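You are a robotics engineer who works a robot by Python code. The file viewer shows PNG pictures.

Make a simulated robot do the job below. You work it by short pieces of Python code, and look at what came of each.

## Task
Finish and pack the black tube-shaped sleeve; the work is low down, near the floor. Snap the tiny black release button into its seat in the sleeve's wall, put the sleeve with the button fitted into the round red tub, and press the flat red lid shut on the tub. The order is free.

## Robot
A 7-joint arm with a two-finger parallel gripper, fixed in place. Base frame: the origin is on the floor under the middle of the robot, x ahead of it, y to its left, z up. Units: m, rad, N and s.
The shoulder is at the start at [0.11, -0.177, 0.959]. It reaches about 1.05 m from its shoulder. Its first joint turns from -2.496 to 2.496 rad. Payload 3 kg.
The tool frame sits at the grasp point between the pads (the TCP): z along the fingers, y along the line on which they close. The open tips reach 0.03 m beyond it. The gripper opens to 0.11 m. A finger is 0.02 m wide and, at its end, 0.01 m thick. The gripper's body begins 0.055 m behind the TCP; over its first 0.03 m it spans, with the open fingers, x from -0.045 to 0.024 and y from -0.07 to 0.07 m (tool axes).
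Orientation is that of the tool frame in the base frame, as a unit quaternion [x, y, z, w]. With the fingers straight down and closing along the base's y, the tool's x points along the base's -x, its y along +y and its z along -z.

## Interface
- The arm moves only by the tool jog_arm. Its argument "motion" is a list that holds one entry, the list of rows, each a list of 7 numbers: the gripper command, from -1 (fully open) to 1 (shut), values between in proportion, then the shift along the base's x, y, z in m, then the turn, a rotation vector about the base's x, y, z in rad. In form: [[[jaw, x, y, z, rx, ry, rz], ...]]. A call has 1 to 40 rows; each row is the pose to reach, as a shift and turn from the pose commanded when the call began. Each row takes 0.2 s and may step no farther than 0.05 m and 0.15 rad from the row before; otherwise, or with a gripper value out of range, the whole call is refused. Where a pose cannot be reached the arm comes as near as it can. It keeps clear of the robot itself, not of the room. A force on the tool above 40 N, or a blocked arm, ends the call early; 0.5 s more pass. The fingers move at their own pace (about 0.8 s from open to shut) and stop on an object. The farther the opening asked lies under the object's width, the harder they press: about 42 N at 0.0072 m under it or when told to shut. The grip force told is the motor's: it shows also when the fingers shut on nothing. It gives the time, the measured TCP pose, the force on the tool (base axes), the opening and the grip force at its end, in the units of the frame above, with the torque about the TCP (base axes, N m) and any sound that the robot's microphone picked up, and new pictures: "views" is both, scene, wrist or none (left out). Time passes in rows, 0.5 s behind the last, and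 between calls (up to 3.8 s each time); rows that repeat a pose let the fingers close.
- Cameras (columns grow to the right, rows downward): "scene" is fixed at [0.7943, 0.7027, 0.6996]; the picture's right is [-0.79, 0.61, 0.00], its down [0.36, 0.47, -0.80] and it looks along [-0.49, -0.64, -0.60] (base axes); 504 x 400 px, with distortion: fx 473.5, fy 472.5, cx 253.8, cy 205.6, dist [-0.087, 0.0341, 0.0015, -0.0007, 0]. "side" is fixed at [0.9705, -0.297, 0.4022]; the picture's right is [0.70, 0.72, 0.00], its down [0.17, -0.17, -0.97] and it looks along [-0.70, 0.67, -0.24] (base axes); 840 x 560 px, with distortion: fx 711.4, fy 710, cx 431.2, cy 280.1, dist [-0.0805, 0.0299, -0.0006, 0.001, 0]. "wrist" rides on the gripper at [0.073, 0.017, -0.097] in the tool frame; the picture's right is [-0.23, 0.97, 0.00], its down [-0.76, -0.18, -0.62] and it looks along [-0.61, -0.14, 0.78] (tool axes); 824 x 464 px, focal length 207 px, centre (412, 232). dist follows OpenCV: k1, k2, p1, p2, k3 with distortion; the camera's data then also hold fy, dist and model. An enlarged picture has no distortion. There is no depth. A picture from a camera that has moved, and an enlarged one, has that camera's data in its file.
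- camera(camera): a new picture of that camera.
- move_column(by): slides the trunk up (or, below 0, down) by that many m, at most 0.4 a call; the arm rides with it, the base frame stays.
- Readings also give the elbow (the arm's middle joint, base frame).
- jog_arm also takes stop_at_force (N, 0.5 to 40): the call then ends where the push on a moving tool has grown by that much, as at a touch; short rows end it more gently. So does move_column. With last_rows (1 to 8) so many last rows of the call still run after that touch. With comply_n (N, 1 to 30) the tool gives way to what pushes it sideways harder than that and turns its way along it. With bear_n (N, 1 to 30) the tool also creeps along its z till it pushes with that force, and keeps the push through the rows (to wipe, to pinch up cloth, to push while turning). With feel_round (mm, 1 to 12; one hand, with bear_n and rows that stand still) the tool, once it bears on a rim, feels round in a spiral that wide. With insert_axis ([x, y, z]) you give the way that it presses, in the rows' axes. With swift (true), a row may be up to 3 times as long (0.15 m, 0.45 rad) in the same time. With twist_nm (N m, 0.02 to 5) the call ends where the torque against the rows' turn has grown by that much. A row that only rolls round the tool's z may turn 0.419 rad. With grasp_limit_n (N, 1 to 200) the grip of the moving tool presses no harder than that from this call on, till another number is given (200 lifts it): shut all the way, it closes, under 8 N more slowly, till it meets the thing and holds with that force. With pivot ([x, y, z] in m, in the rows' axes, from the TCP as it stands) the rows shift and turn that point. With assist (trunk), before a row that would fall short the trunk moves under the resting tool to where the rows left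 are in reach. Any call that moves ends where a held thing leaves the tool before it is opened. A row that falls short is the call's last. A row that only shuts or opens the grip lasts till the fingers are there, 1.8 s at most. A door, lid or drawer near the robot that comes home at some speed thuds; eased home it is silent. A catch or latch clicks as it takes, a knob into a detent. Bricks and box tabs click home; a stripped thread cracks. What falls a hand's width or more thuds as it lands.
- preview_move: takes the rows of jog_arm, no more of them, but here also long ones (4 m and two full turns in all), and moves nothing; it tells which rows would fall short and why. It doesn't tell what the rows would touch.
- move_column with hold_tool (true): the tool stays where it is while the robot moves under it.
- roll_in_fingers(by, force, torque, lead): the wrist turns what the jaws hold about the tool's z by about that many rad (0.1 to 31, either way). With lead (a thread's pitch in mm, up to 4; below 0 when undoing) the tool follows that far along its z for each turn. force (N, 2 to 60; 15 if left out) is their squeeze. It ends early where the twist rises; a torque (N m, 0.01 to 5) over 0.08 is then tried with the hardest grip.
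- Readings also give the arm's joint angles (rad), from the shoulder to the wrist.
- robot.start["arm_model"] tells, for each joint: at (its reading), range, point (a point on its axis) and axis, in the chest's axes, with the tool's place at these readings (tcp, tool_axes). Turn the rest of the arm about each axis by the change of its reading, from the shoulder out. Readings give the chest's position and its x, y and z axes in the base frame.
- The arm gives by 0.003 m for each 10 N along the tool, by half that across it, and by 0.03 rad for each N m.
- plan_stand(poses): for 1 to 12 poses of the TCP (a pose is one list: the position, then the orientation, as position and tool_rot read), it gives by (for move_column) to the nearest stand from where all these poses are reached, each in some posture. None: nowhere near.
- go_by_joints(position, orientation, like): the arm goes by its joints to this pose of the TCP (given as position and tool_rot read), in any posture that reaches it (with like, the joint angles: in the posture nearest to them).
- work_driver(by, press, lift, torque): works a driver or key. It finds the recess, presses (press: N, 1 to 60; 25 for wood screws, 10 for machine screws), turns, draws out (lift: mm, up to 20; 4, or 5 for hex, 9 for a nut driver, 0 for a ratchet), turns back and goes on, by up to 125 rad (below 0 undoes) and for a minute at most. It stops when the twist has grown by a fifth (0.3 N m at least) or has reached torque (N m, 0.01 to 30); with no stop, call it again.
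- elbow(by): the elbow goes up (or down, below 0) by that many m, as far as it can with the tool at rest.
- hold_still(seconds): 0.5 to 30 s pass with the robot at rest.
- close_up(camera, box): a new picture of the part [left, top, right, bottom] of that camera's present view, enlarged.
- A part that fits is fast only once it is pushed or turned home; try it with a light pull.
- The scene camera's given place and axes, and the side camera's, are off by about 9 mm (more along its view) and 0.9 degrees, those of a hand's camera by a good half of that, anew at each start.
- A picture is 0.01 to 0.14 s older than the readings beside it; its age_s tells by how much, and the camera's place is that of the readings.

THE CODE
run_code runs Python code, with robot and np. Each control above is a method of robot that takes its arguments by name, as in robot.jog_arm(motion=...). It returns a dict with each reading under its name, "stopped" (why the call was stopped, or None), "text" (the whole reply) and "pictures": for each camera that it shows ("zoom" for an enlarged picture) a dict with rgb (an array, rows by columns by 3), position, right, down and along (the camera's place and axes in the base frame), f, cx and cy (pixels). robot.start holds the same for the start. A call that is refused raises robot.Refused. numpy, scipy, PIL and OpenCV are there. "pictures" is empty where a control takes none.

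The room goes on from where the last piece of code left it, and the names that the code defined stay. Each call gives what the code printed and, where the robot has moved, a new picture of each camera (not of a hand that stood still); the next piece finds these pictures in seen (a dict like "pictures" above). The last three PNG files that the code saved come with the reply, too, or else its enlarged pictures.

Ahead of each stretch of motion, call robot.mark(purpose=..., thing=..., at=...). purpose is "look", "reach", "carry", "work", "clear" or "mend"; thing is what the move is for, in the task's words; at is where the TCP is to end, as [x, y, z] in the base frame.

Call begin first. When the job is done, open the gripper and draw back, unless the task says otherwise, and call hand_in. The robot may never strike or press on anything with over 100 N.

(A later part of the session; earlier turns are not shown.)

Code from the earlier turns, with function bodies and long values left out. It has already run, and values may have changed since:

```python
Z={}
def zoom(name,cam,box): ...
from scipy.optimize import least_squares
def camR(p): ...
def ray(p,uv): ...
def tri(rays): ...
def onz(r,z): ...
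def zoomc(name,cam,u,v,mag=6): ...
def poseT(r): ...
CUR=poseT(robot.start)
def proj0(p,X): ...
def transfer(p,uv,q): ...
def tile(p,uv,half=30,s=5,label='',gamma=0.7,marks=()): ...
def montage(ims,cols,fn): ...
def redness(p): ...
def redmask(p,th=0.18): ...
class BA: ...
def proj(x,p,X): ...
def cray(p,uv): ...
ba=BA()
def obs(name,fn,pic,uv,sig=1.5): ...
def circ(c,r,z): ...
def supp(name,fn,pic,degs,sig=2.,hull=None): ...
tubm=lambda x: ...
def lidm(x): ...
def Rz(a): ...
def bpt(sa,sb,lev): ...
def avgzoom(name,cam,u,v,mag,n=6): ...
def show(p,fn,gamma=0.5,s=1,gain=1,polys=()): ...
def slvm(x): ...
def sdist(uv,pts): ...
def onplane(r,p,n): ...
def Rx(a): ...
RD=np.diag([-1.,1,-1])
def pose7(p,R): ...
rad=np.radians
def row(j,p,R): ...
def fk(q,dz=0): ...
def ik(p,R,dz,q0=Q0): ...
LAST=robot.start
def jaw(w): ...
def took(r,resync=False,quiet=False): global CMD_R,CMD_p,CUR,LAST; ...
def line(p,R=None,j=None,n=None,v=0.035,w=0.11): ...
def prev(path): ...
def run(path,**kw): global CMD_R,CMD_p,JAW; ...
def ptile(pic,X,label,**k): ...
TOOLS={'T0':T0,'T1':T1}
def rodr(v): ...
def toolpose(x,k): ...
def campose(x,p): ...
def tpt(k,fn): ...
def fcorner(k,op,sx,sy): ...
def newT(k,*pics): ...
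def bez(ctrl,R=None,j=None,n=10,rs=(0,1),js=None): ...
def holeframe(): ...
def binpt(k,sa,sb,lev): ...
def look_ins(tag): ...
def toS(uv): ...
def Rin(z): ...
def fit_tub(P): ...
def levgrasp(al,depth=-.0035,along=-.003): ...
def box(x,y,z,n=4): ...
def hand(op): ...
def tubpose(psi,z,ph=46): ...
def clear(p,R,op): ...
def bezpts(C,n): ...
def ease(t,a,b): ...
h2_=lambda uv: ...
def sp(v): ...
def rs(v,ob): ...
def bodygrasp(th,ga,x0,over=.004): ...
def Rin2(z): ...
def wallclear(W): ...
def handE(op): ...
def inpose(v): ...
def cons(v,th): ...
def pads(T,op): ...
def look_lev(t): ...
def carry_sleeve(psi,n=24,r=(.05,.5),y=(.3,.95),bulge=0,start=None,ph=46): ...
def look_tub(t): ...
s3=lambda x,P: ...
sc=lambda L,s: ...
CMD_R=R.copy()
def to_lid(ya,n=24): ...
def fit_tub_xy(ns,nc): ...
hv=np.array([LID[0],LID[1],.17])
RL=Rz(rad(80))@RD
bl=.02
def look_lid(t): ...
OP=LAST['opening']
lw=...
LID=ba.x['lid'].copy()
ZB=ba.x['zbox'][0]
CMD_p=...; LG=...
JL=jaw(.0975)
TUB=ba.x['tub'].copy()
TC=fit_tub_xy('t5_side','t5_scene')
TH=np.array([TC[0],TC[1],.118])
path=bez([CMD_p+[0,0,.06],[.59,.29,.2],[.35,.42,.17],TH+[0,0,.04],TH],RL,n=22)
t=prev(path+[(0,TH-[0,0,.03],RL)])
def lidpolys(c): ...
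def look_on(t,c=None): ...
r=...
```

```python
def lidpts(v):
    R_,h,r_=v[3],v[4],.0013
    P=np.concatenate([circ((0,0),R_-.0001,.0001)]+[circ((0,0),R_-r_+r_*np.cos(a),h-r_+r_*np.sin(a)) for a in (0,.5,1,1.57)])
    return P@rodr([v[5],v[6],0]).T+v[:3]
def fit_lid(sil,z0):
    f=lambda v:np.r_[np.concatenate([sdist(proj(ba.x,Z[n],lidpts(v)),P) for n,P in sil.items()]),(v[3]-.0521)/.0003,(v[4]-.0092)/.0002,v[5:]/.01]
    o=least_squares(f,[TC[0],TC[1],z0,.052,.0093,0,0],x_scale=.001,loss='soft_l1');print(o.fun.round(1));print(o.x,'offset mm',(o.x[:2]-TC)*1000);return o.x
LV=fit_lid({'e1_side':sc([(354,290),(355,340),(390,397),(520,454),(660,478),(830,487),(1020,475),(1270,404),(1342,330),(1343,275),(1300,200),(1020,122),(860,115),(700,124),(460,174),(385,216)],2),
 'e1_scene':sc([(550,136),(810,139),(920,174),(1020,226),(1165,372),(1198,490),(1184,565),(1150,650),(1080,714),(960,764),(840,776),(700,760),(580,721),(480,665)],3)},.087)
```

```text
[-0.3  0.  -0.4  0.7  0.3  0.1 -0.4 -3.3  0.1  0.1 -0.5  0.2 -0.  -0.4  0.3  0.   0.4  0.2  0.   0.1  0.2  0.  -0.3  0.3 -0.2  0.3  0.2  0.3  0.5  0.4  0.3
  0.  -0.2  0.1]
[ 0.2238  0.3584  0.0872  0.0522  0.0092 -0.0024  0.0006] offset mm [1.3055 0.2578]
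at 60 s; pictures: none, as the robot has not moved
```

```python
p0=CMD_p.copy();lat=np.r_[TC-LV[:2],0]
r=run([(JL,p0+lat-[0,0,d/1000],RL) for d in (3,6.5,9.3,11.5,13.3,15,16.5,18,19.3,20.5)],stop_at_force=6)
look_on('e2',np.r_[TC,CUR[2,3]-.031])
```

```text
t: 61.9
position: [0.2223, 0.3587, 0.1015]
tool_rot: [-0.644, 0.765, 0.002, 0.0]
wrist_force: [-0.3, -0.2, 1.9]
wrist_torque: [0.02, -0.03, -0.01]
opening: 0.1037
gripper_force: 33.6
joint angles: [-0.691, 0.546, -0.499, -0.213, 0.084, -0.251, 0.23]
elbow: [0.2291, 0.2239, 0.5082]
joints allow a turn about the tool's z of: [2.967, -3.316]
trunk travel left (down, up): [-0.048, 0.842]
chest position: [-0.0, 0.0003, 0.6562]
chest axes: [[1.0, 0.0, -0.0007], [0.0, 1.0, -0.0004], [0.0007, 0.0004, 1.0]]
stopped in row 9: the force on the tool changed by as much as was asked; the commanded pose now lies on the row's line, as far along as the tool got
at 62 s; pictures: scene, wrist, side, m1.png, m2.png, m3.png
```

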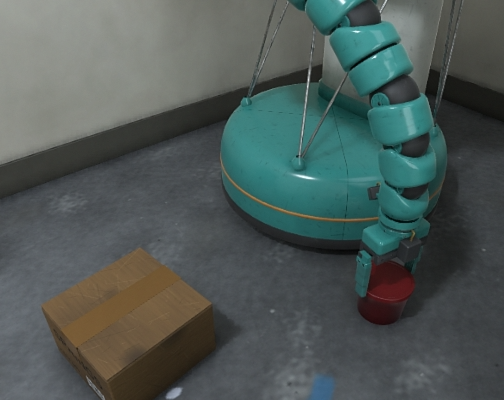

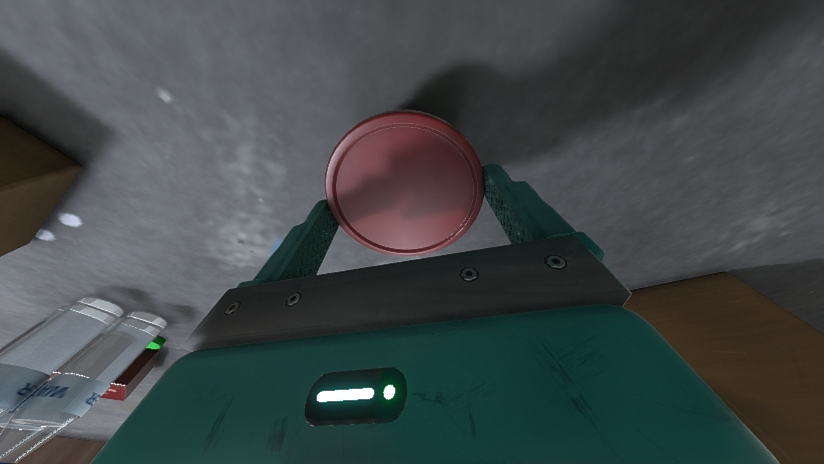

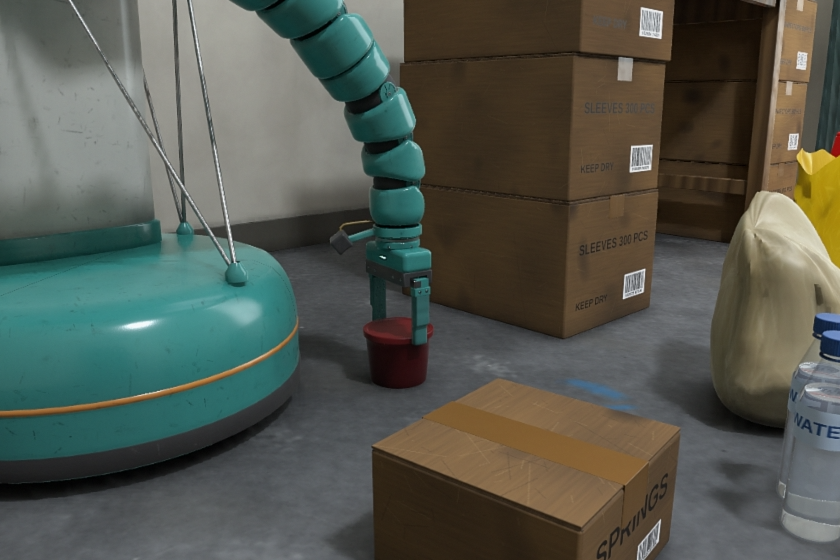

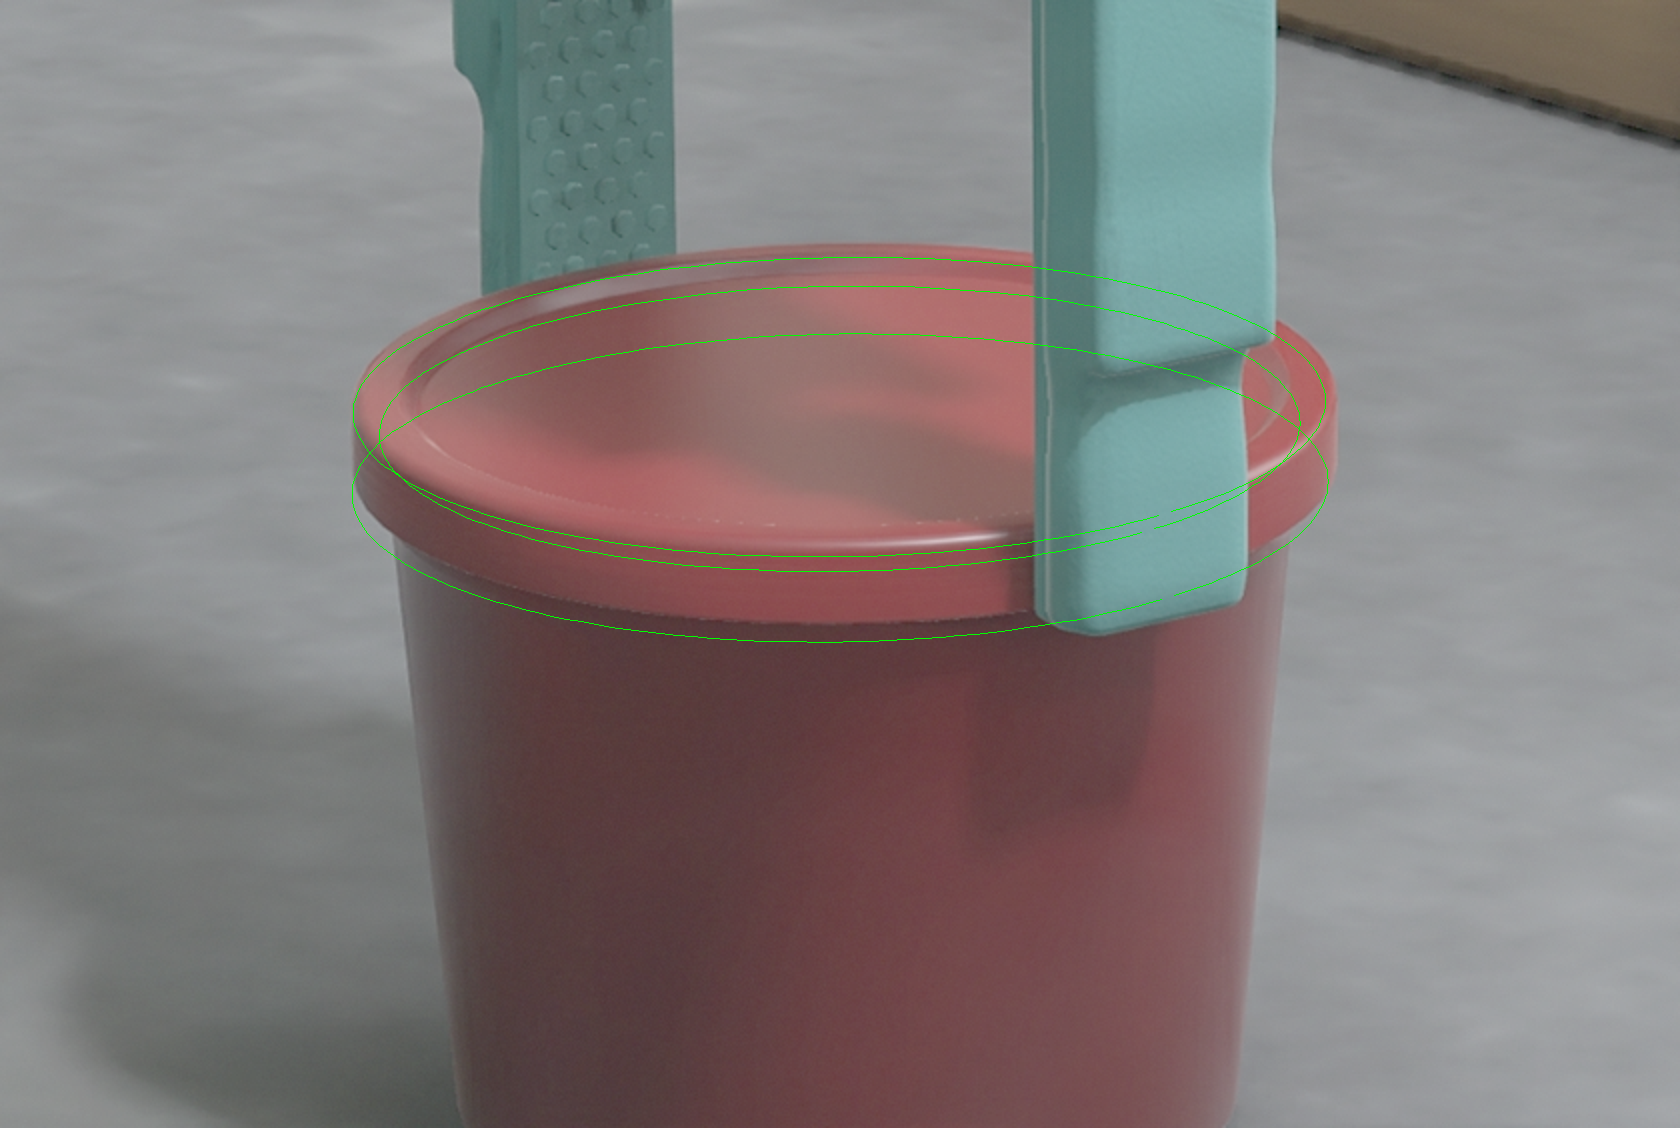

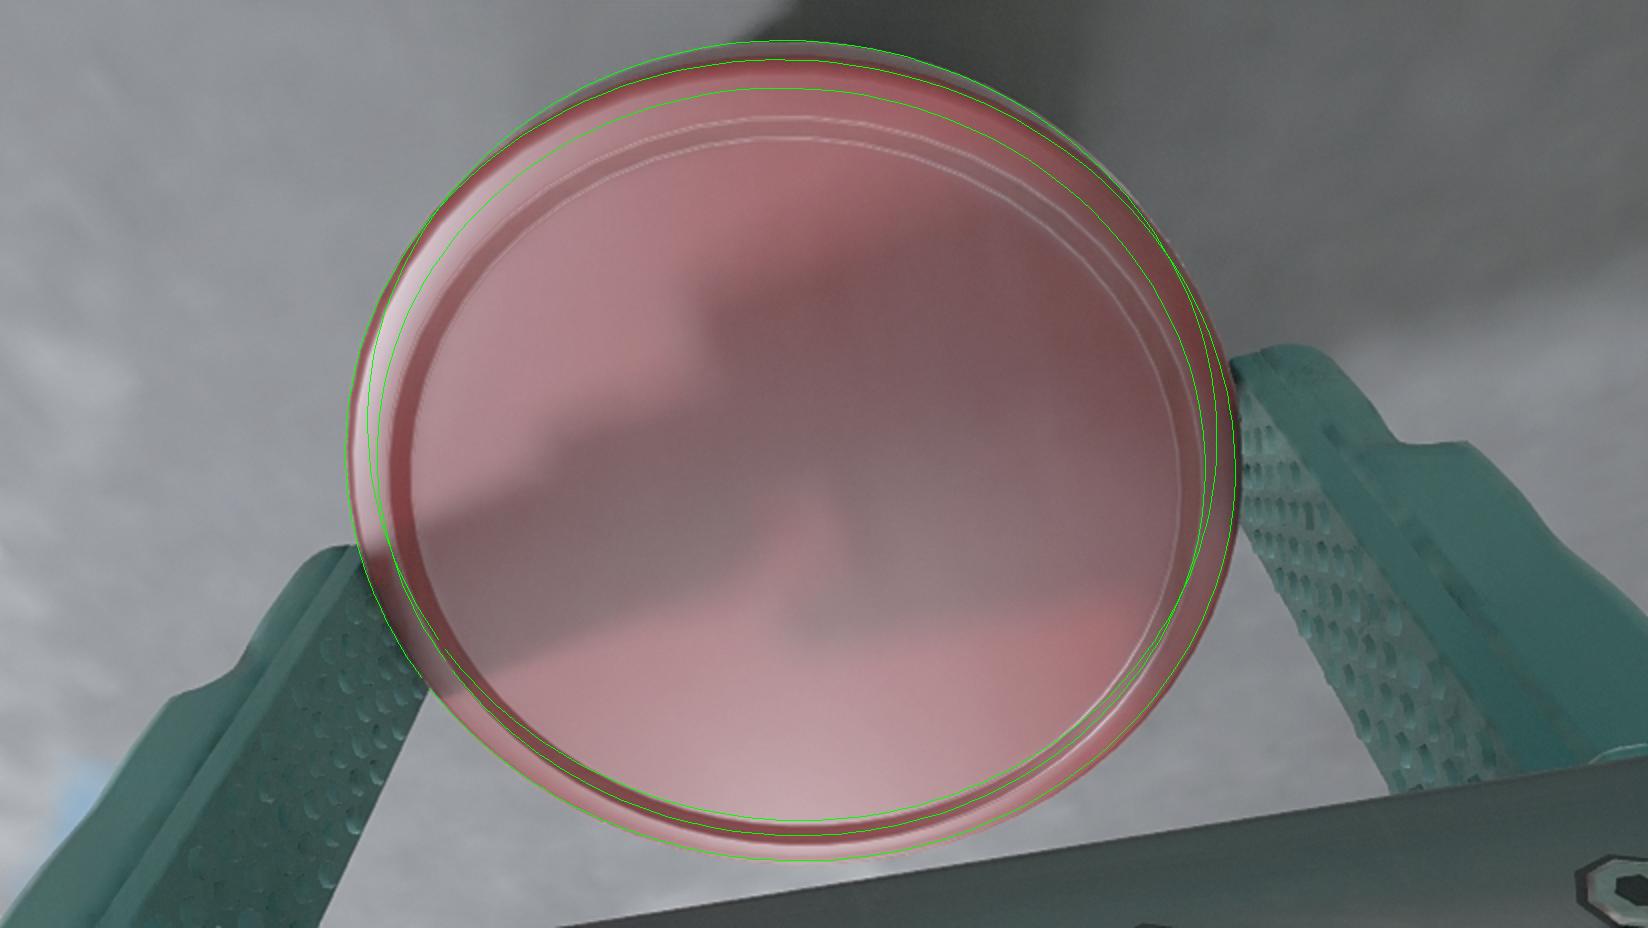

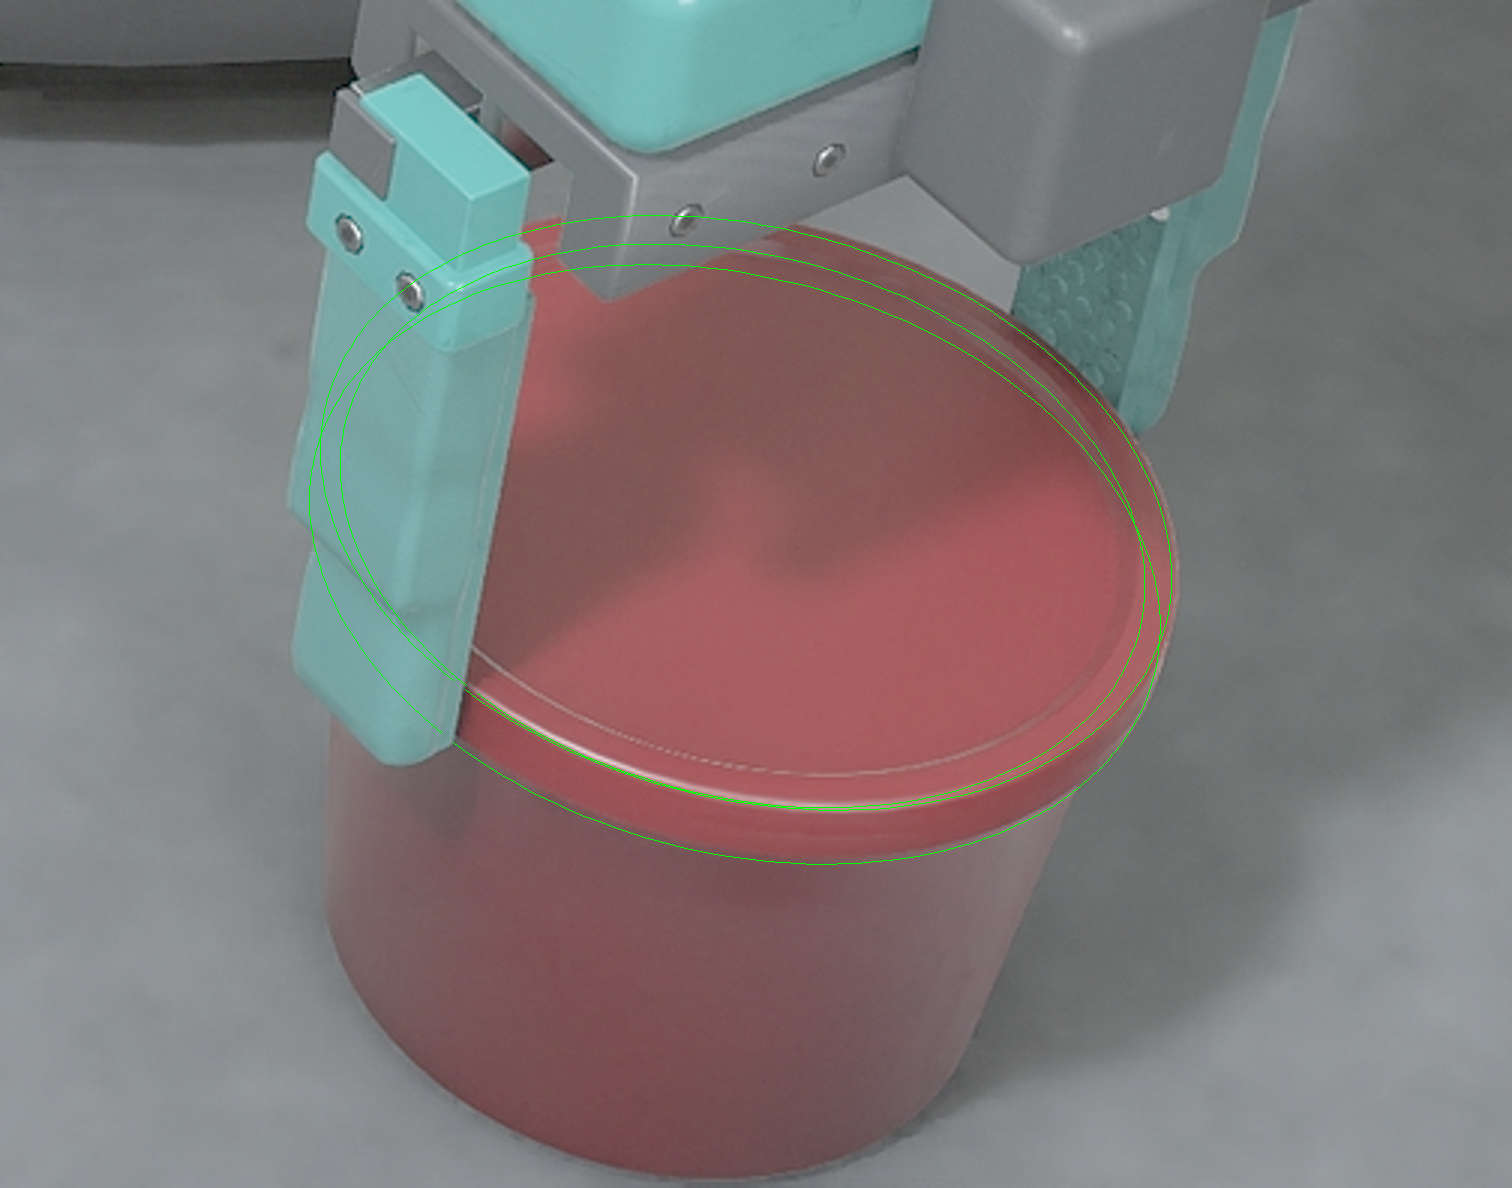

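```python
p0=CMD_p.copy();P_touch=p0.copy()
robot.mark(purpose='work',thing='flat red lid',at=list(p0-[0,0,.002]))
r=run([(JL,p0-[0.0002,0.0003,d/1000],CMD_R) for d in (1.3,2.6,3.9,5.2,6.4,7.5,8.5,9.4,10.2)],stop_at_force=27)
look_on('e3',np.r_[TC,.0705])
```

```text
t: 63.9
position: [0.2216, 0.3599, 0.1012]
tool_rot: [-0.644, 0.765, 0.002, 0.001]
wrist_force: [-2.1, -2.0, 24.8]
wrist_torque: [-0.09, 0.01, 0.0]
opening: 0.1037
gripper_force: 33.2
joint angles: [-0.696, 0.543, -0.494, -0.213, 0.075, -0.251, 0.23]
elbow: [0.2273, 0.2255, 0.5052]
joints allow a turn about the tool's z of: [2.967, -3.316]
trunk travel left (down, up): [-0.048, 0.842]
chest position: [-0.0009, -0.0012, 0.6569]
chest axes: [[1.0, 0.0, -0.0001], [0.0, 1.0, 0.0005], [0.0001, -0.0005, 1.0]]
heard: snap
at 64 s; pictures: scene, wrist, side, m1.png, m2.png, m3.png
```

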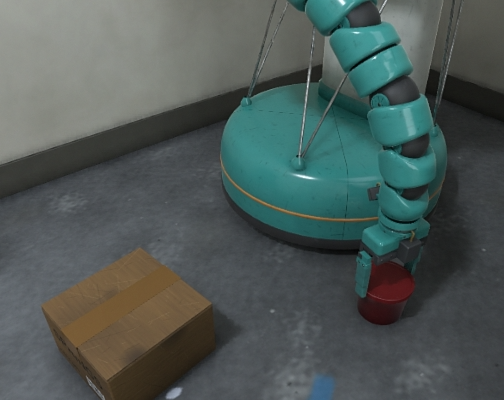

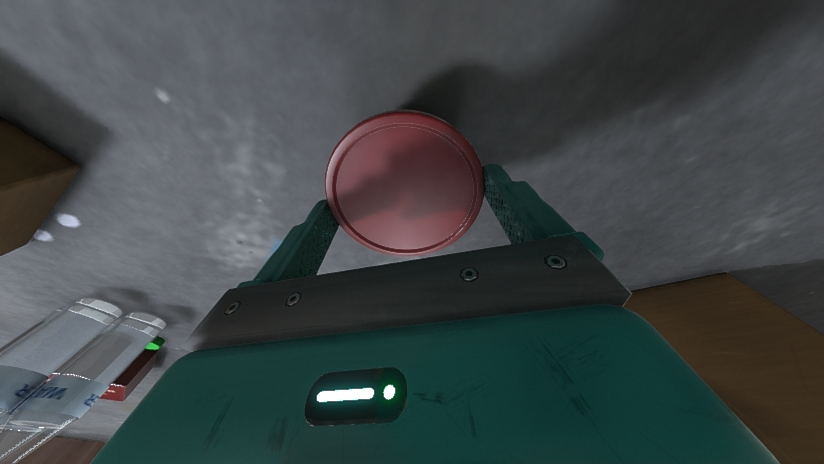

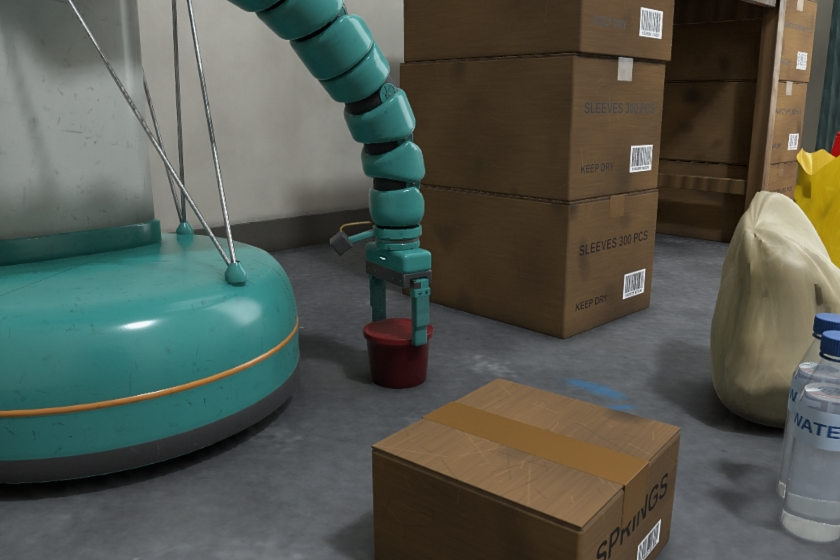

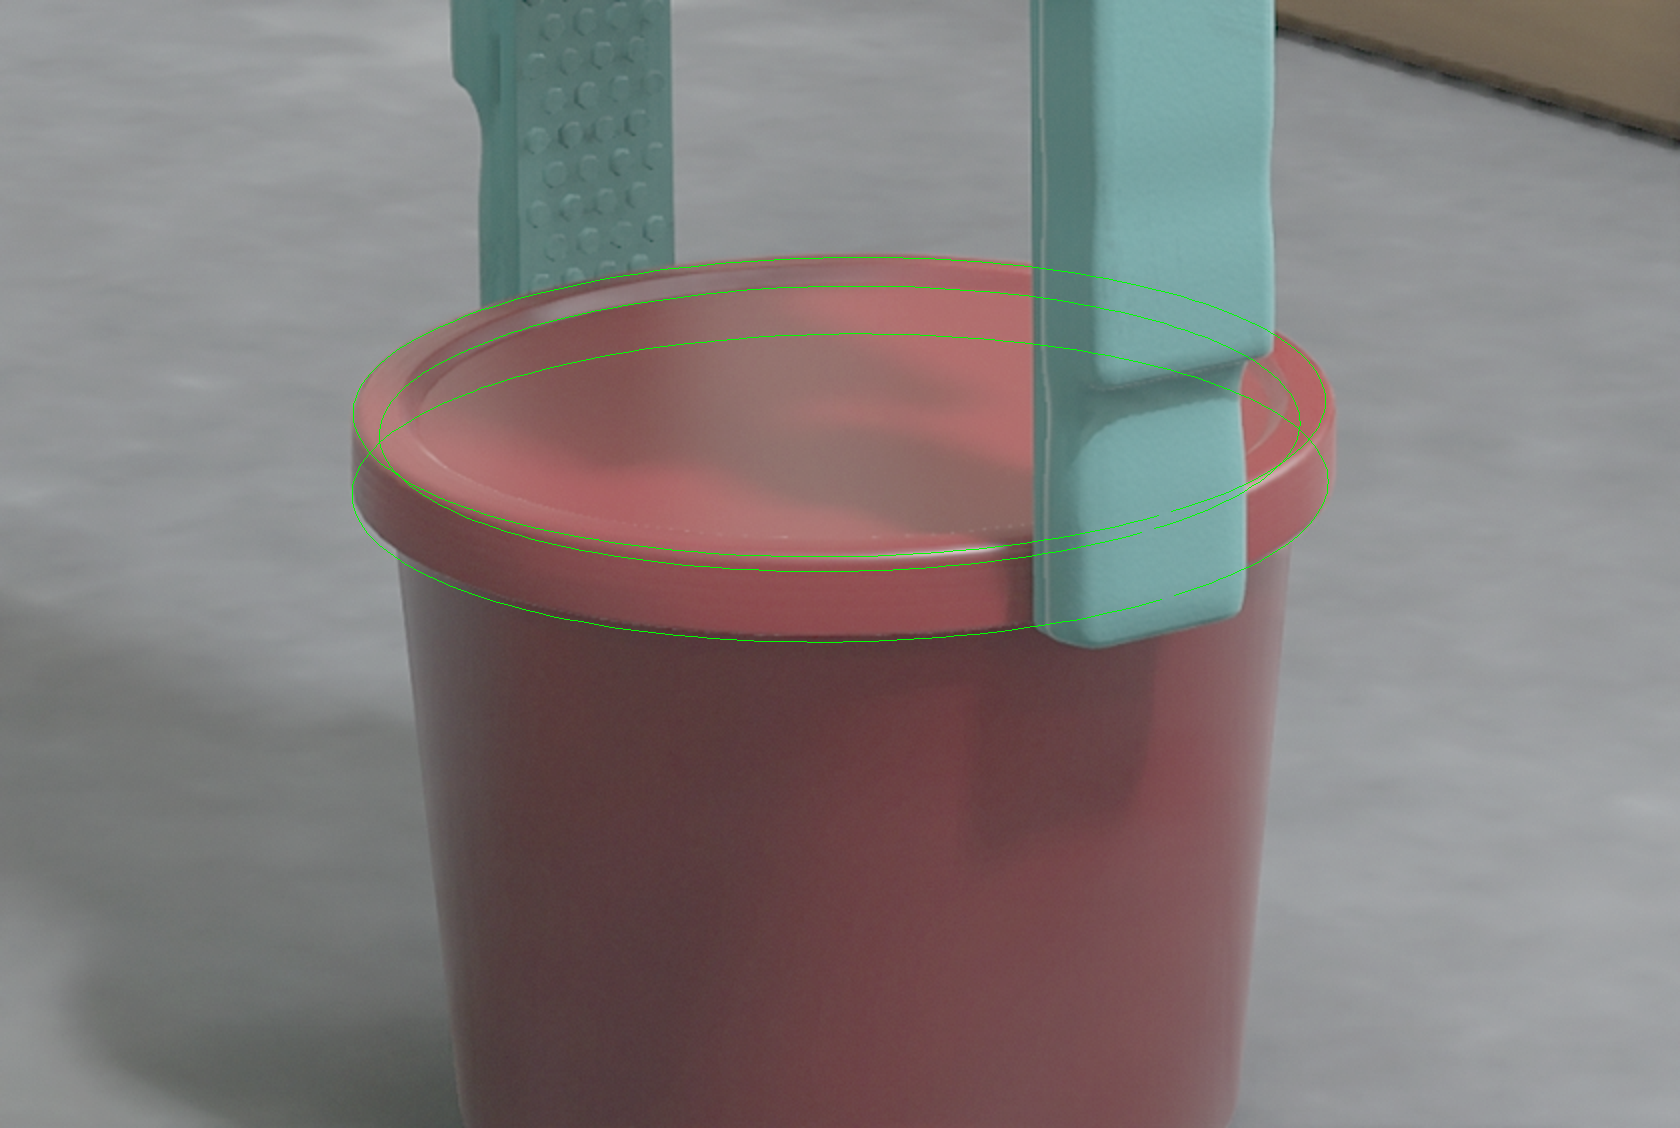

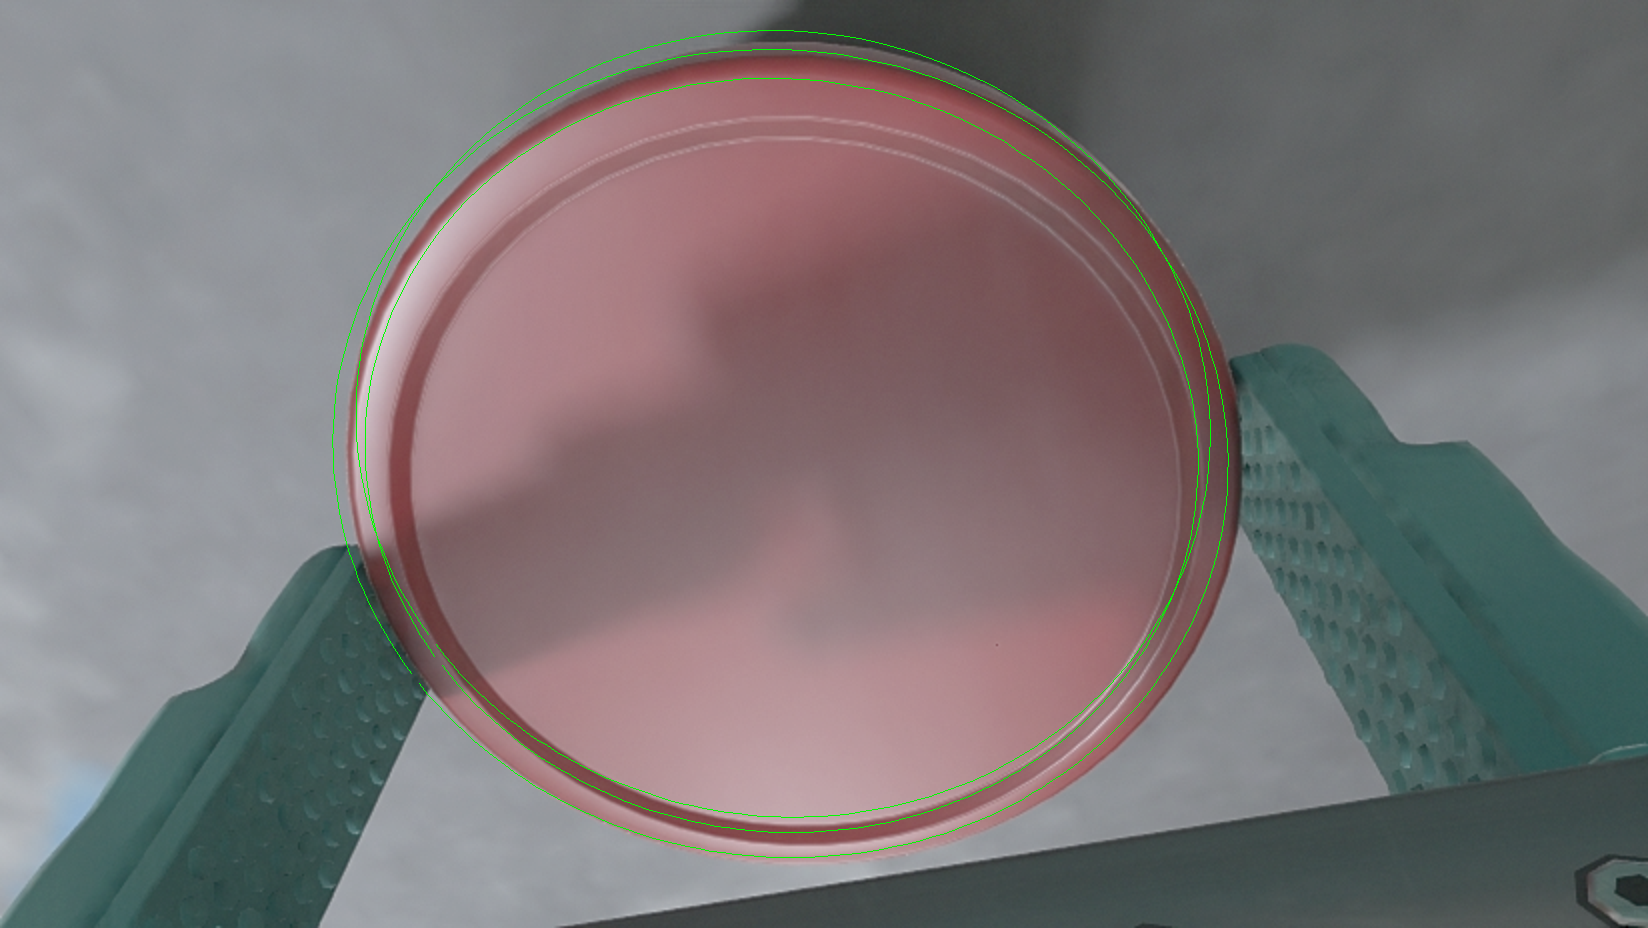

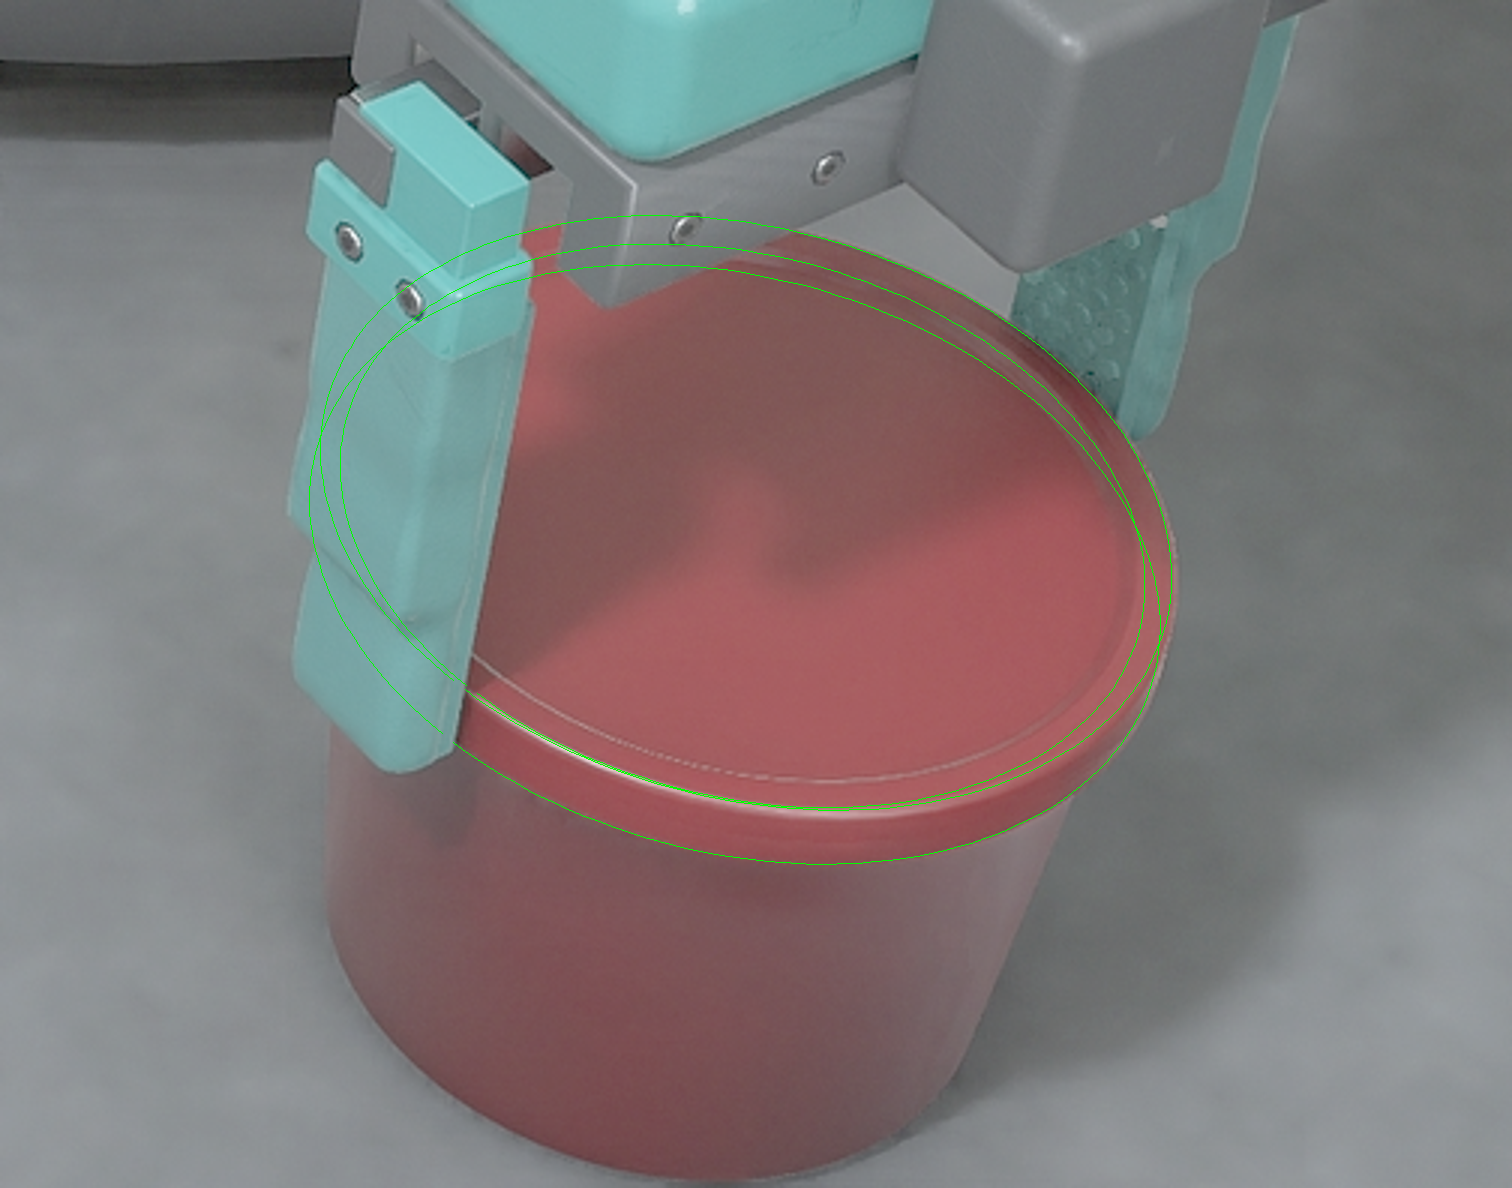

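```python
zoomc('k0_side','side',398,355,mag=6)
b=P_touch-[.0002,.0003,0]
r=run([(JL,b+[0,0,d/1000],CMD_R) for d in (-7,-3,0,1.7,2.6)])
zoomc('k1_side','side',398,355,mag=6)
pl=[circ(TUB,TUB[4],.001)]
show(Z['k0_side'],'m1.png',.5,polys=pl);show(Z['k1_side'],'m2.png',.5,polys=pl)
for n in ('k0_side','k1_side'):
    h=redmask(Z[n]);print(n,h[:,1].min(),h[:,1].max(),'px per mm',Z[n]['f']/1060)
```

```text
t: 65.1
position: [0.2233, 0.357, 0.1035]
tool_rot: [-0.644, 0.765, 0.002, 0.0]
wrist_force: [0.0, -0.6, -0.6]
wrist_torque: [0.02, 0.01, 0.03]
opening: 0.1037
gripper_force: 33.3
joint angles: [-0.682, 0.548, -0.506, -0.213, 0.093, -0.253, 0.227]
elbow: [0.2317, 0.2238, 0.5097]
joints allow a turn about the tool's z of: [2.967, -3.316]
trunk travel left (down, up): [-0.048, 0.842]
chest position: [0.0007, 0.0007, 0.6566]
chest axes: [[1.0, 0.0, -0.0008], [0.0, 1.0, -0.0006], [0.0008, 0.0006, 1.0]]
k0_side 59.0 483.0 px per mm 4.011226415094339
k1_side 49.0 473.0 px per mm 4.011226415094339
at 65 s; pictures: scene, wrist, side, m1.png, m2.png
```

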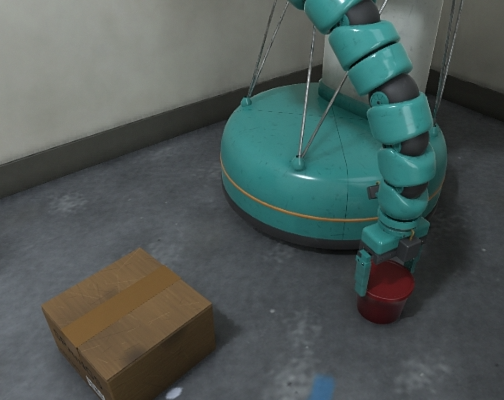

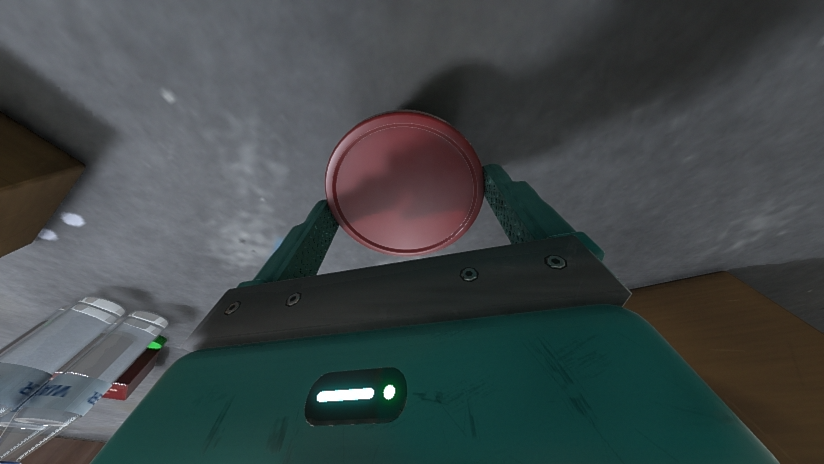

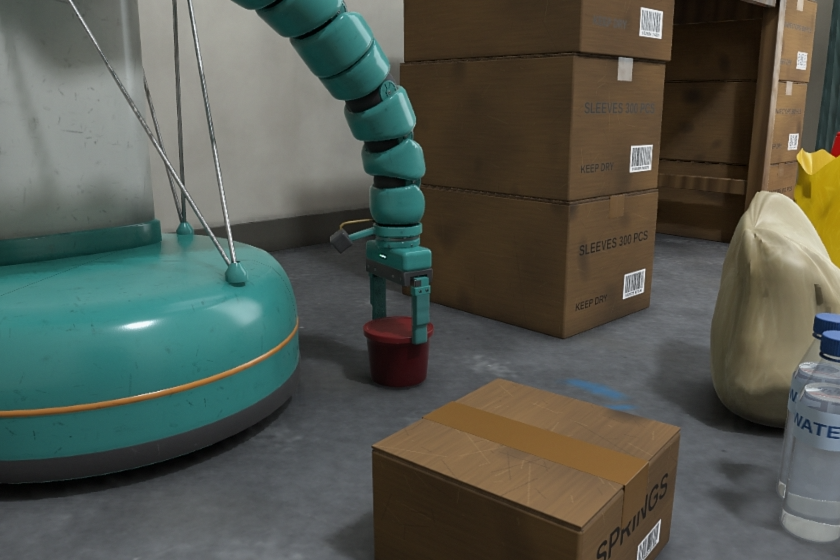

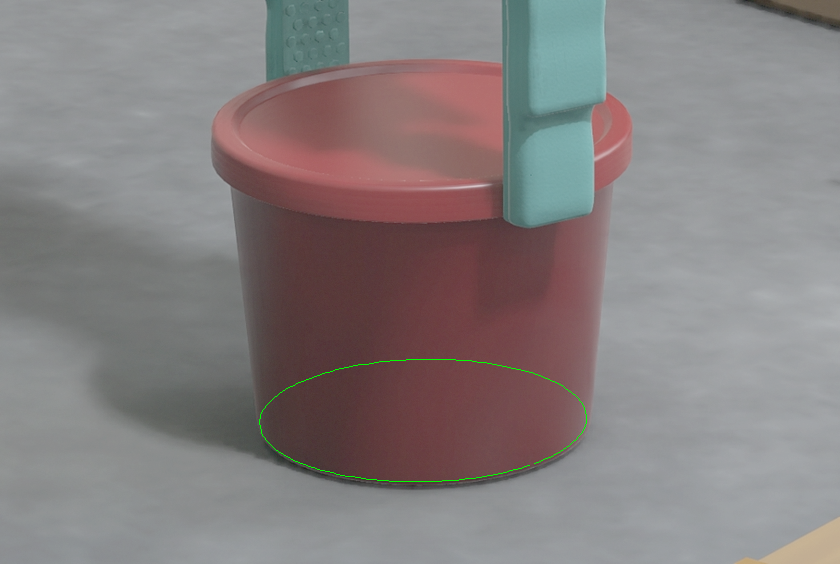

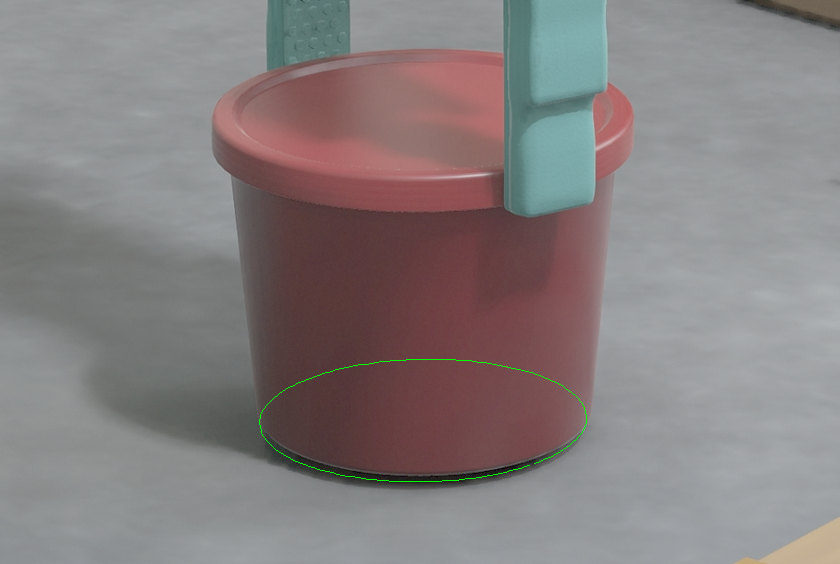

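```python
ps=CMD_p-[0,0,.003];end=ps+[.02,.015,.075]
sv=CMD_p.copy();CMD_p=ps.copy();up=bez([ps+[0,0,.03],ps+[0,0,.05],end],j=-1,n=7);CMD_p=sv
t=prev([(JL,ps,CMD_R)]+up);print(t)
robot.mark(purpose='clear',thing='flat red lid',at=list(end))
r=run([(JL,ps+[0,0,.001],CMD_R),(JL,ps,CMD_R),(-1,ps,CMD_R)])
if r['opening']>.1085 and 'every' in t:
    r=run(up)
zoomc('f_side','side',398,345,mag=5);zoomc('f_scene','scene',386,288,mag=5);zoomc('f_wrist','wrist',420,150,mag=3)
show(Z['f_side'],'m1.png',.6);show(Z['f_scene'],'m2.png',.6,s=1.6);show(Z['f_wrist'],'m3.png',.7)
```

```text
every row is in reach
t: 66.2
position: [0.2222, 0.3592, 0.1023]
tool_rot: [-0.644, 0.765, 0.002, -0.001]
wrist_force: [0.4, 0.9, 0.0]
wrist_torque: [0.0, -0.03, 0.01]
opening: 0.1101
gripper_force: 0.1
joint angles: [-0.691, 0.545, -0.497, -0.211, 0.079, -0.253, 0.229]
elbow: [0.2311, 0.2242, 0.5047]
joints allow a turn about the tool's z of: [2.967, -3.316]
trunk travel left (down, up): [-0.048, 0.842]
chest position: [0.0006, 0.0007, 0.6567]
chest axes: [[1.0, 0.0, -0.0008], [0.0, 1.0, -0.0006], [0.0008, 0.0006, 1.0]]
t: 68.1
position: [0.2424, 0.3729, 0.1757]
tool_rot: [-0.644, 0.765, 0.002, -0.002]
wrist_force: [0.1, -0.2, 0.3]
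wrist_torque: [-0.01, 0.04, 0.02]
opening: 0.1101
gripper_force: 0.1
joint angles: [-0.531, 0.599, -0.606, -0.18, 0.267, -0.316, 0.178]
elbow: [0.2426, 0.2104, 0.5617]
joints allow a turn about the tool's z of: [2.967, -3.142]
trunk travel left (down, up): [-0.048, 0.842]
chest position: [0.0007, 0.0006, 0.6566]
chest axes: [[1.0, 0.0, -0.0009], [0.0, 1.0, -0.0005], [0.0009, 0.0005, 1.0]]
at 68 s; pictures: scene, wrist, side, m1.png, m2.png, m3.png
```

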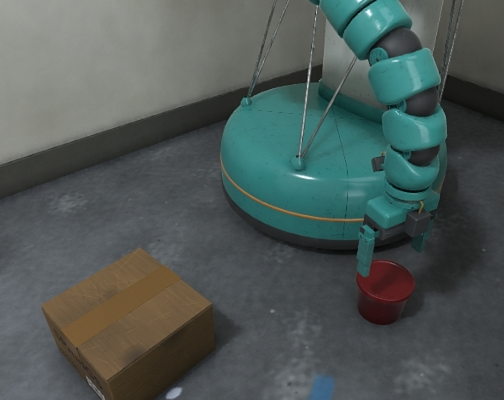

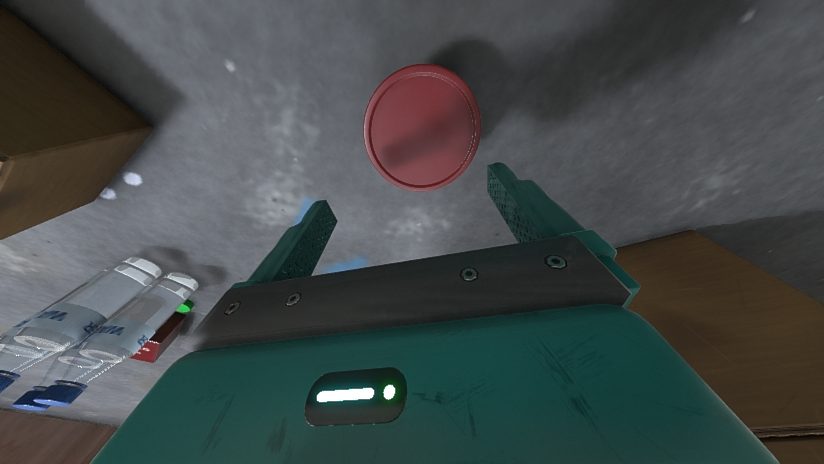

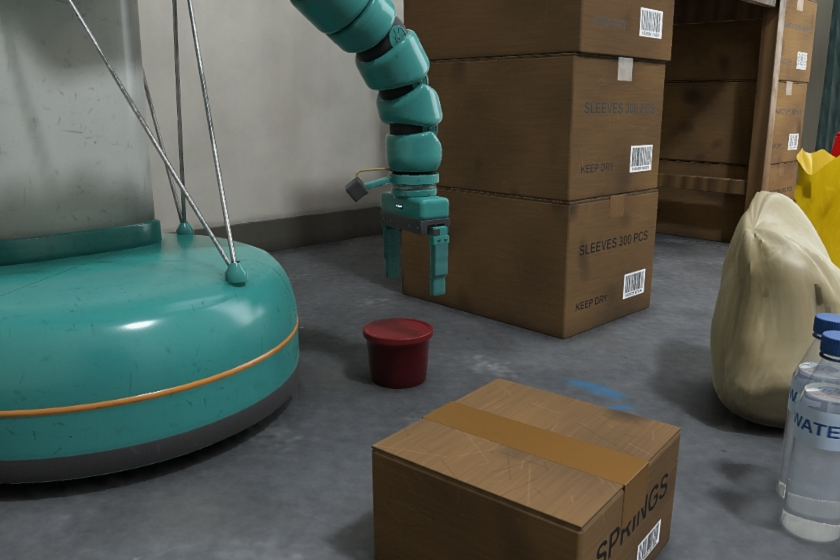

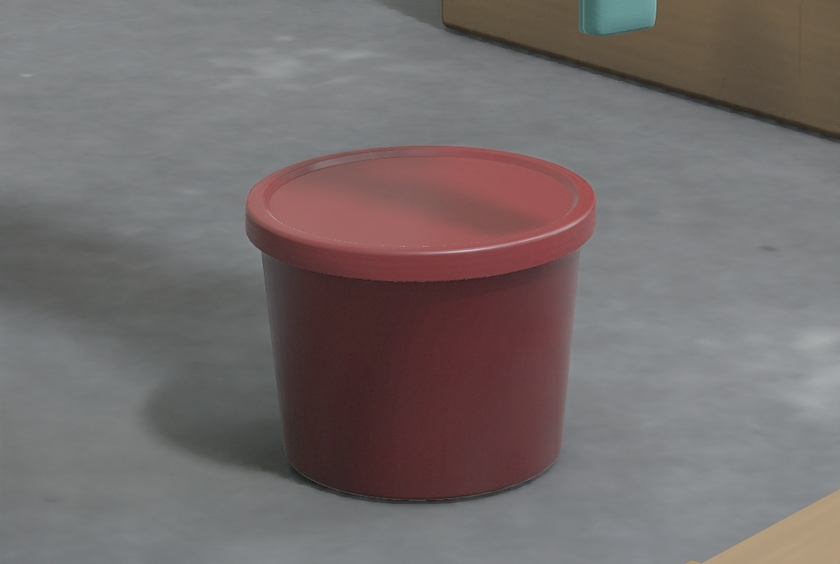

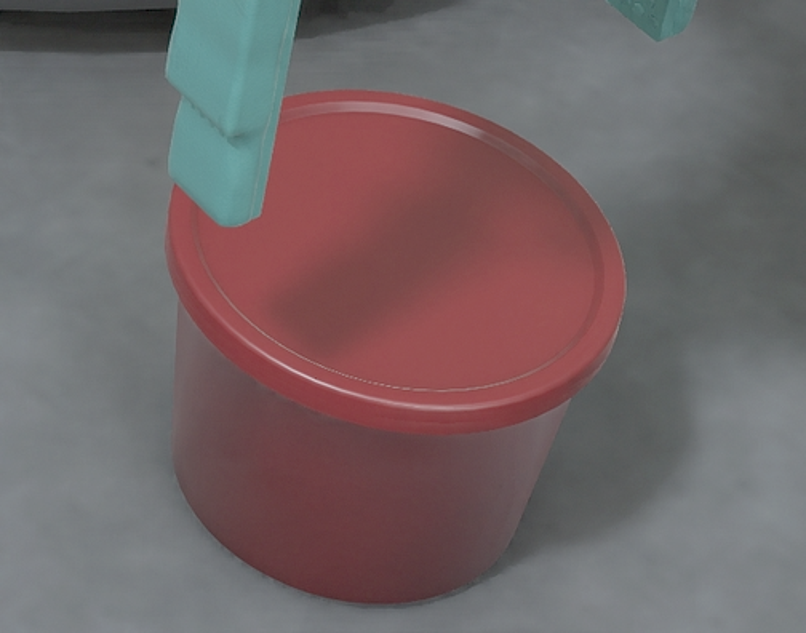

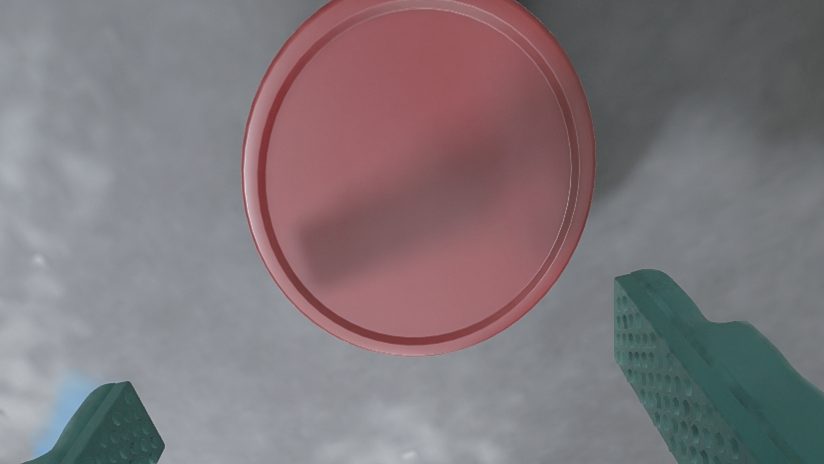

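Request:
hand_in()

```text
Handed in.
```

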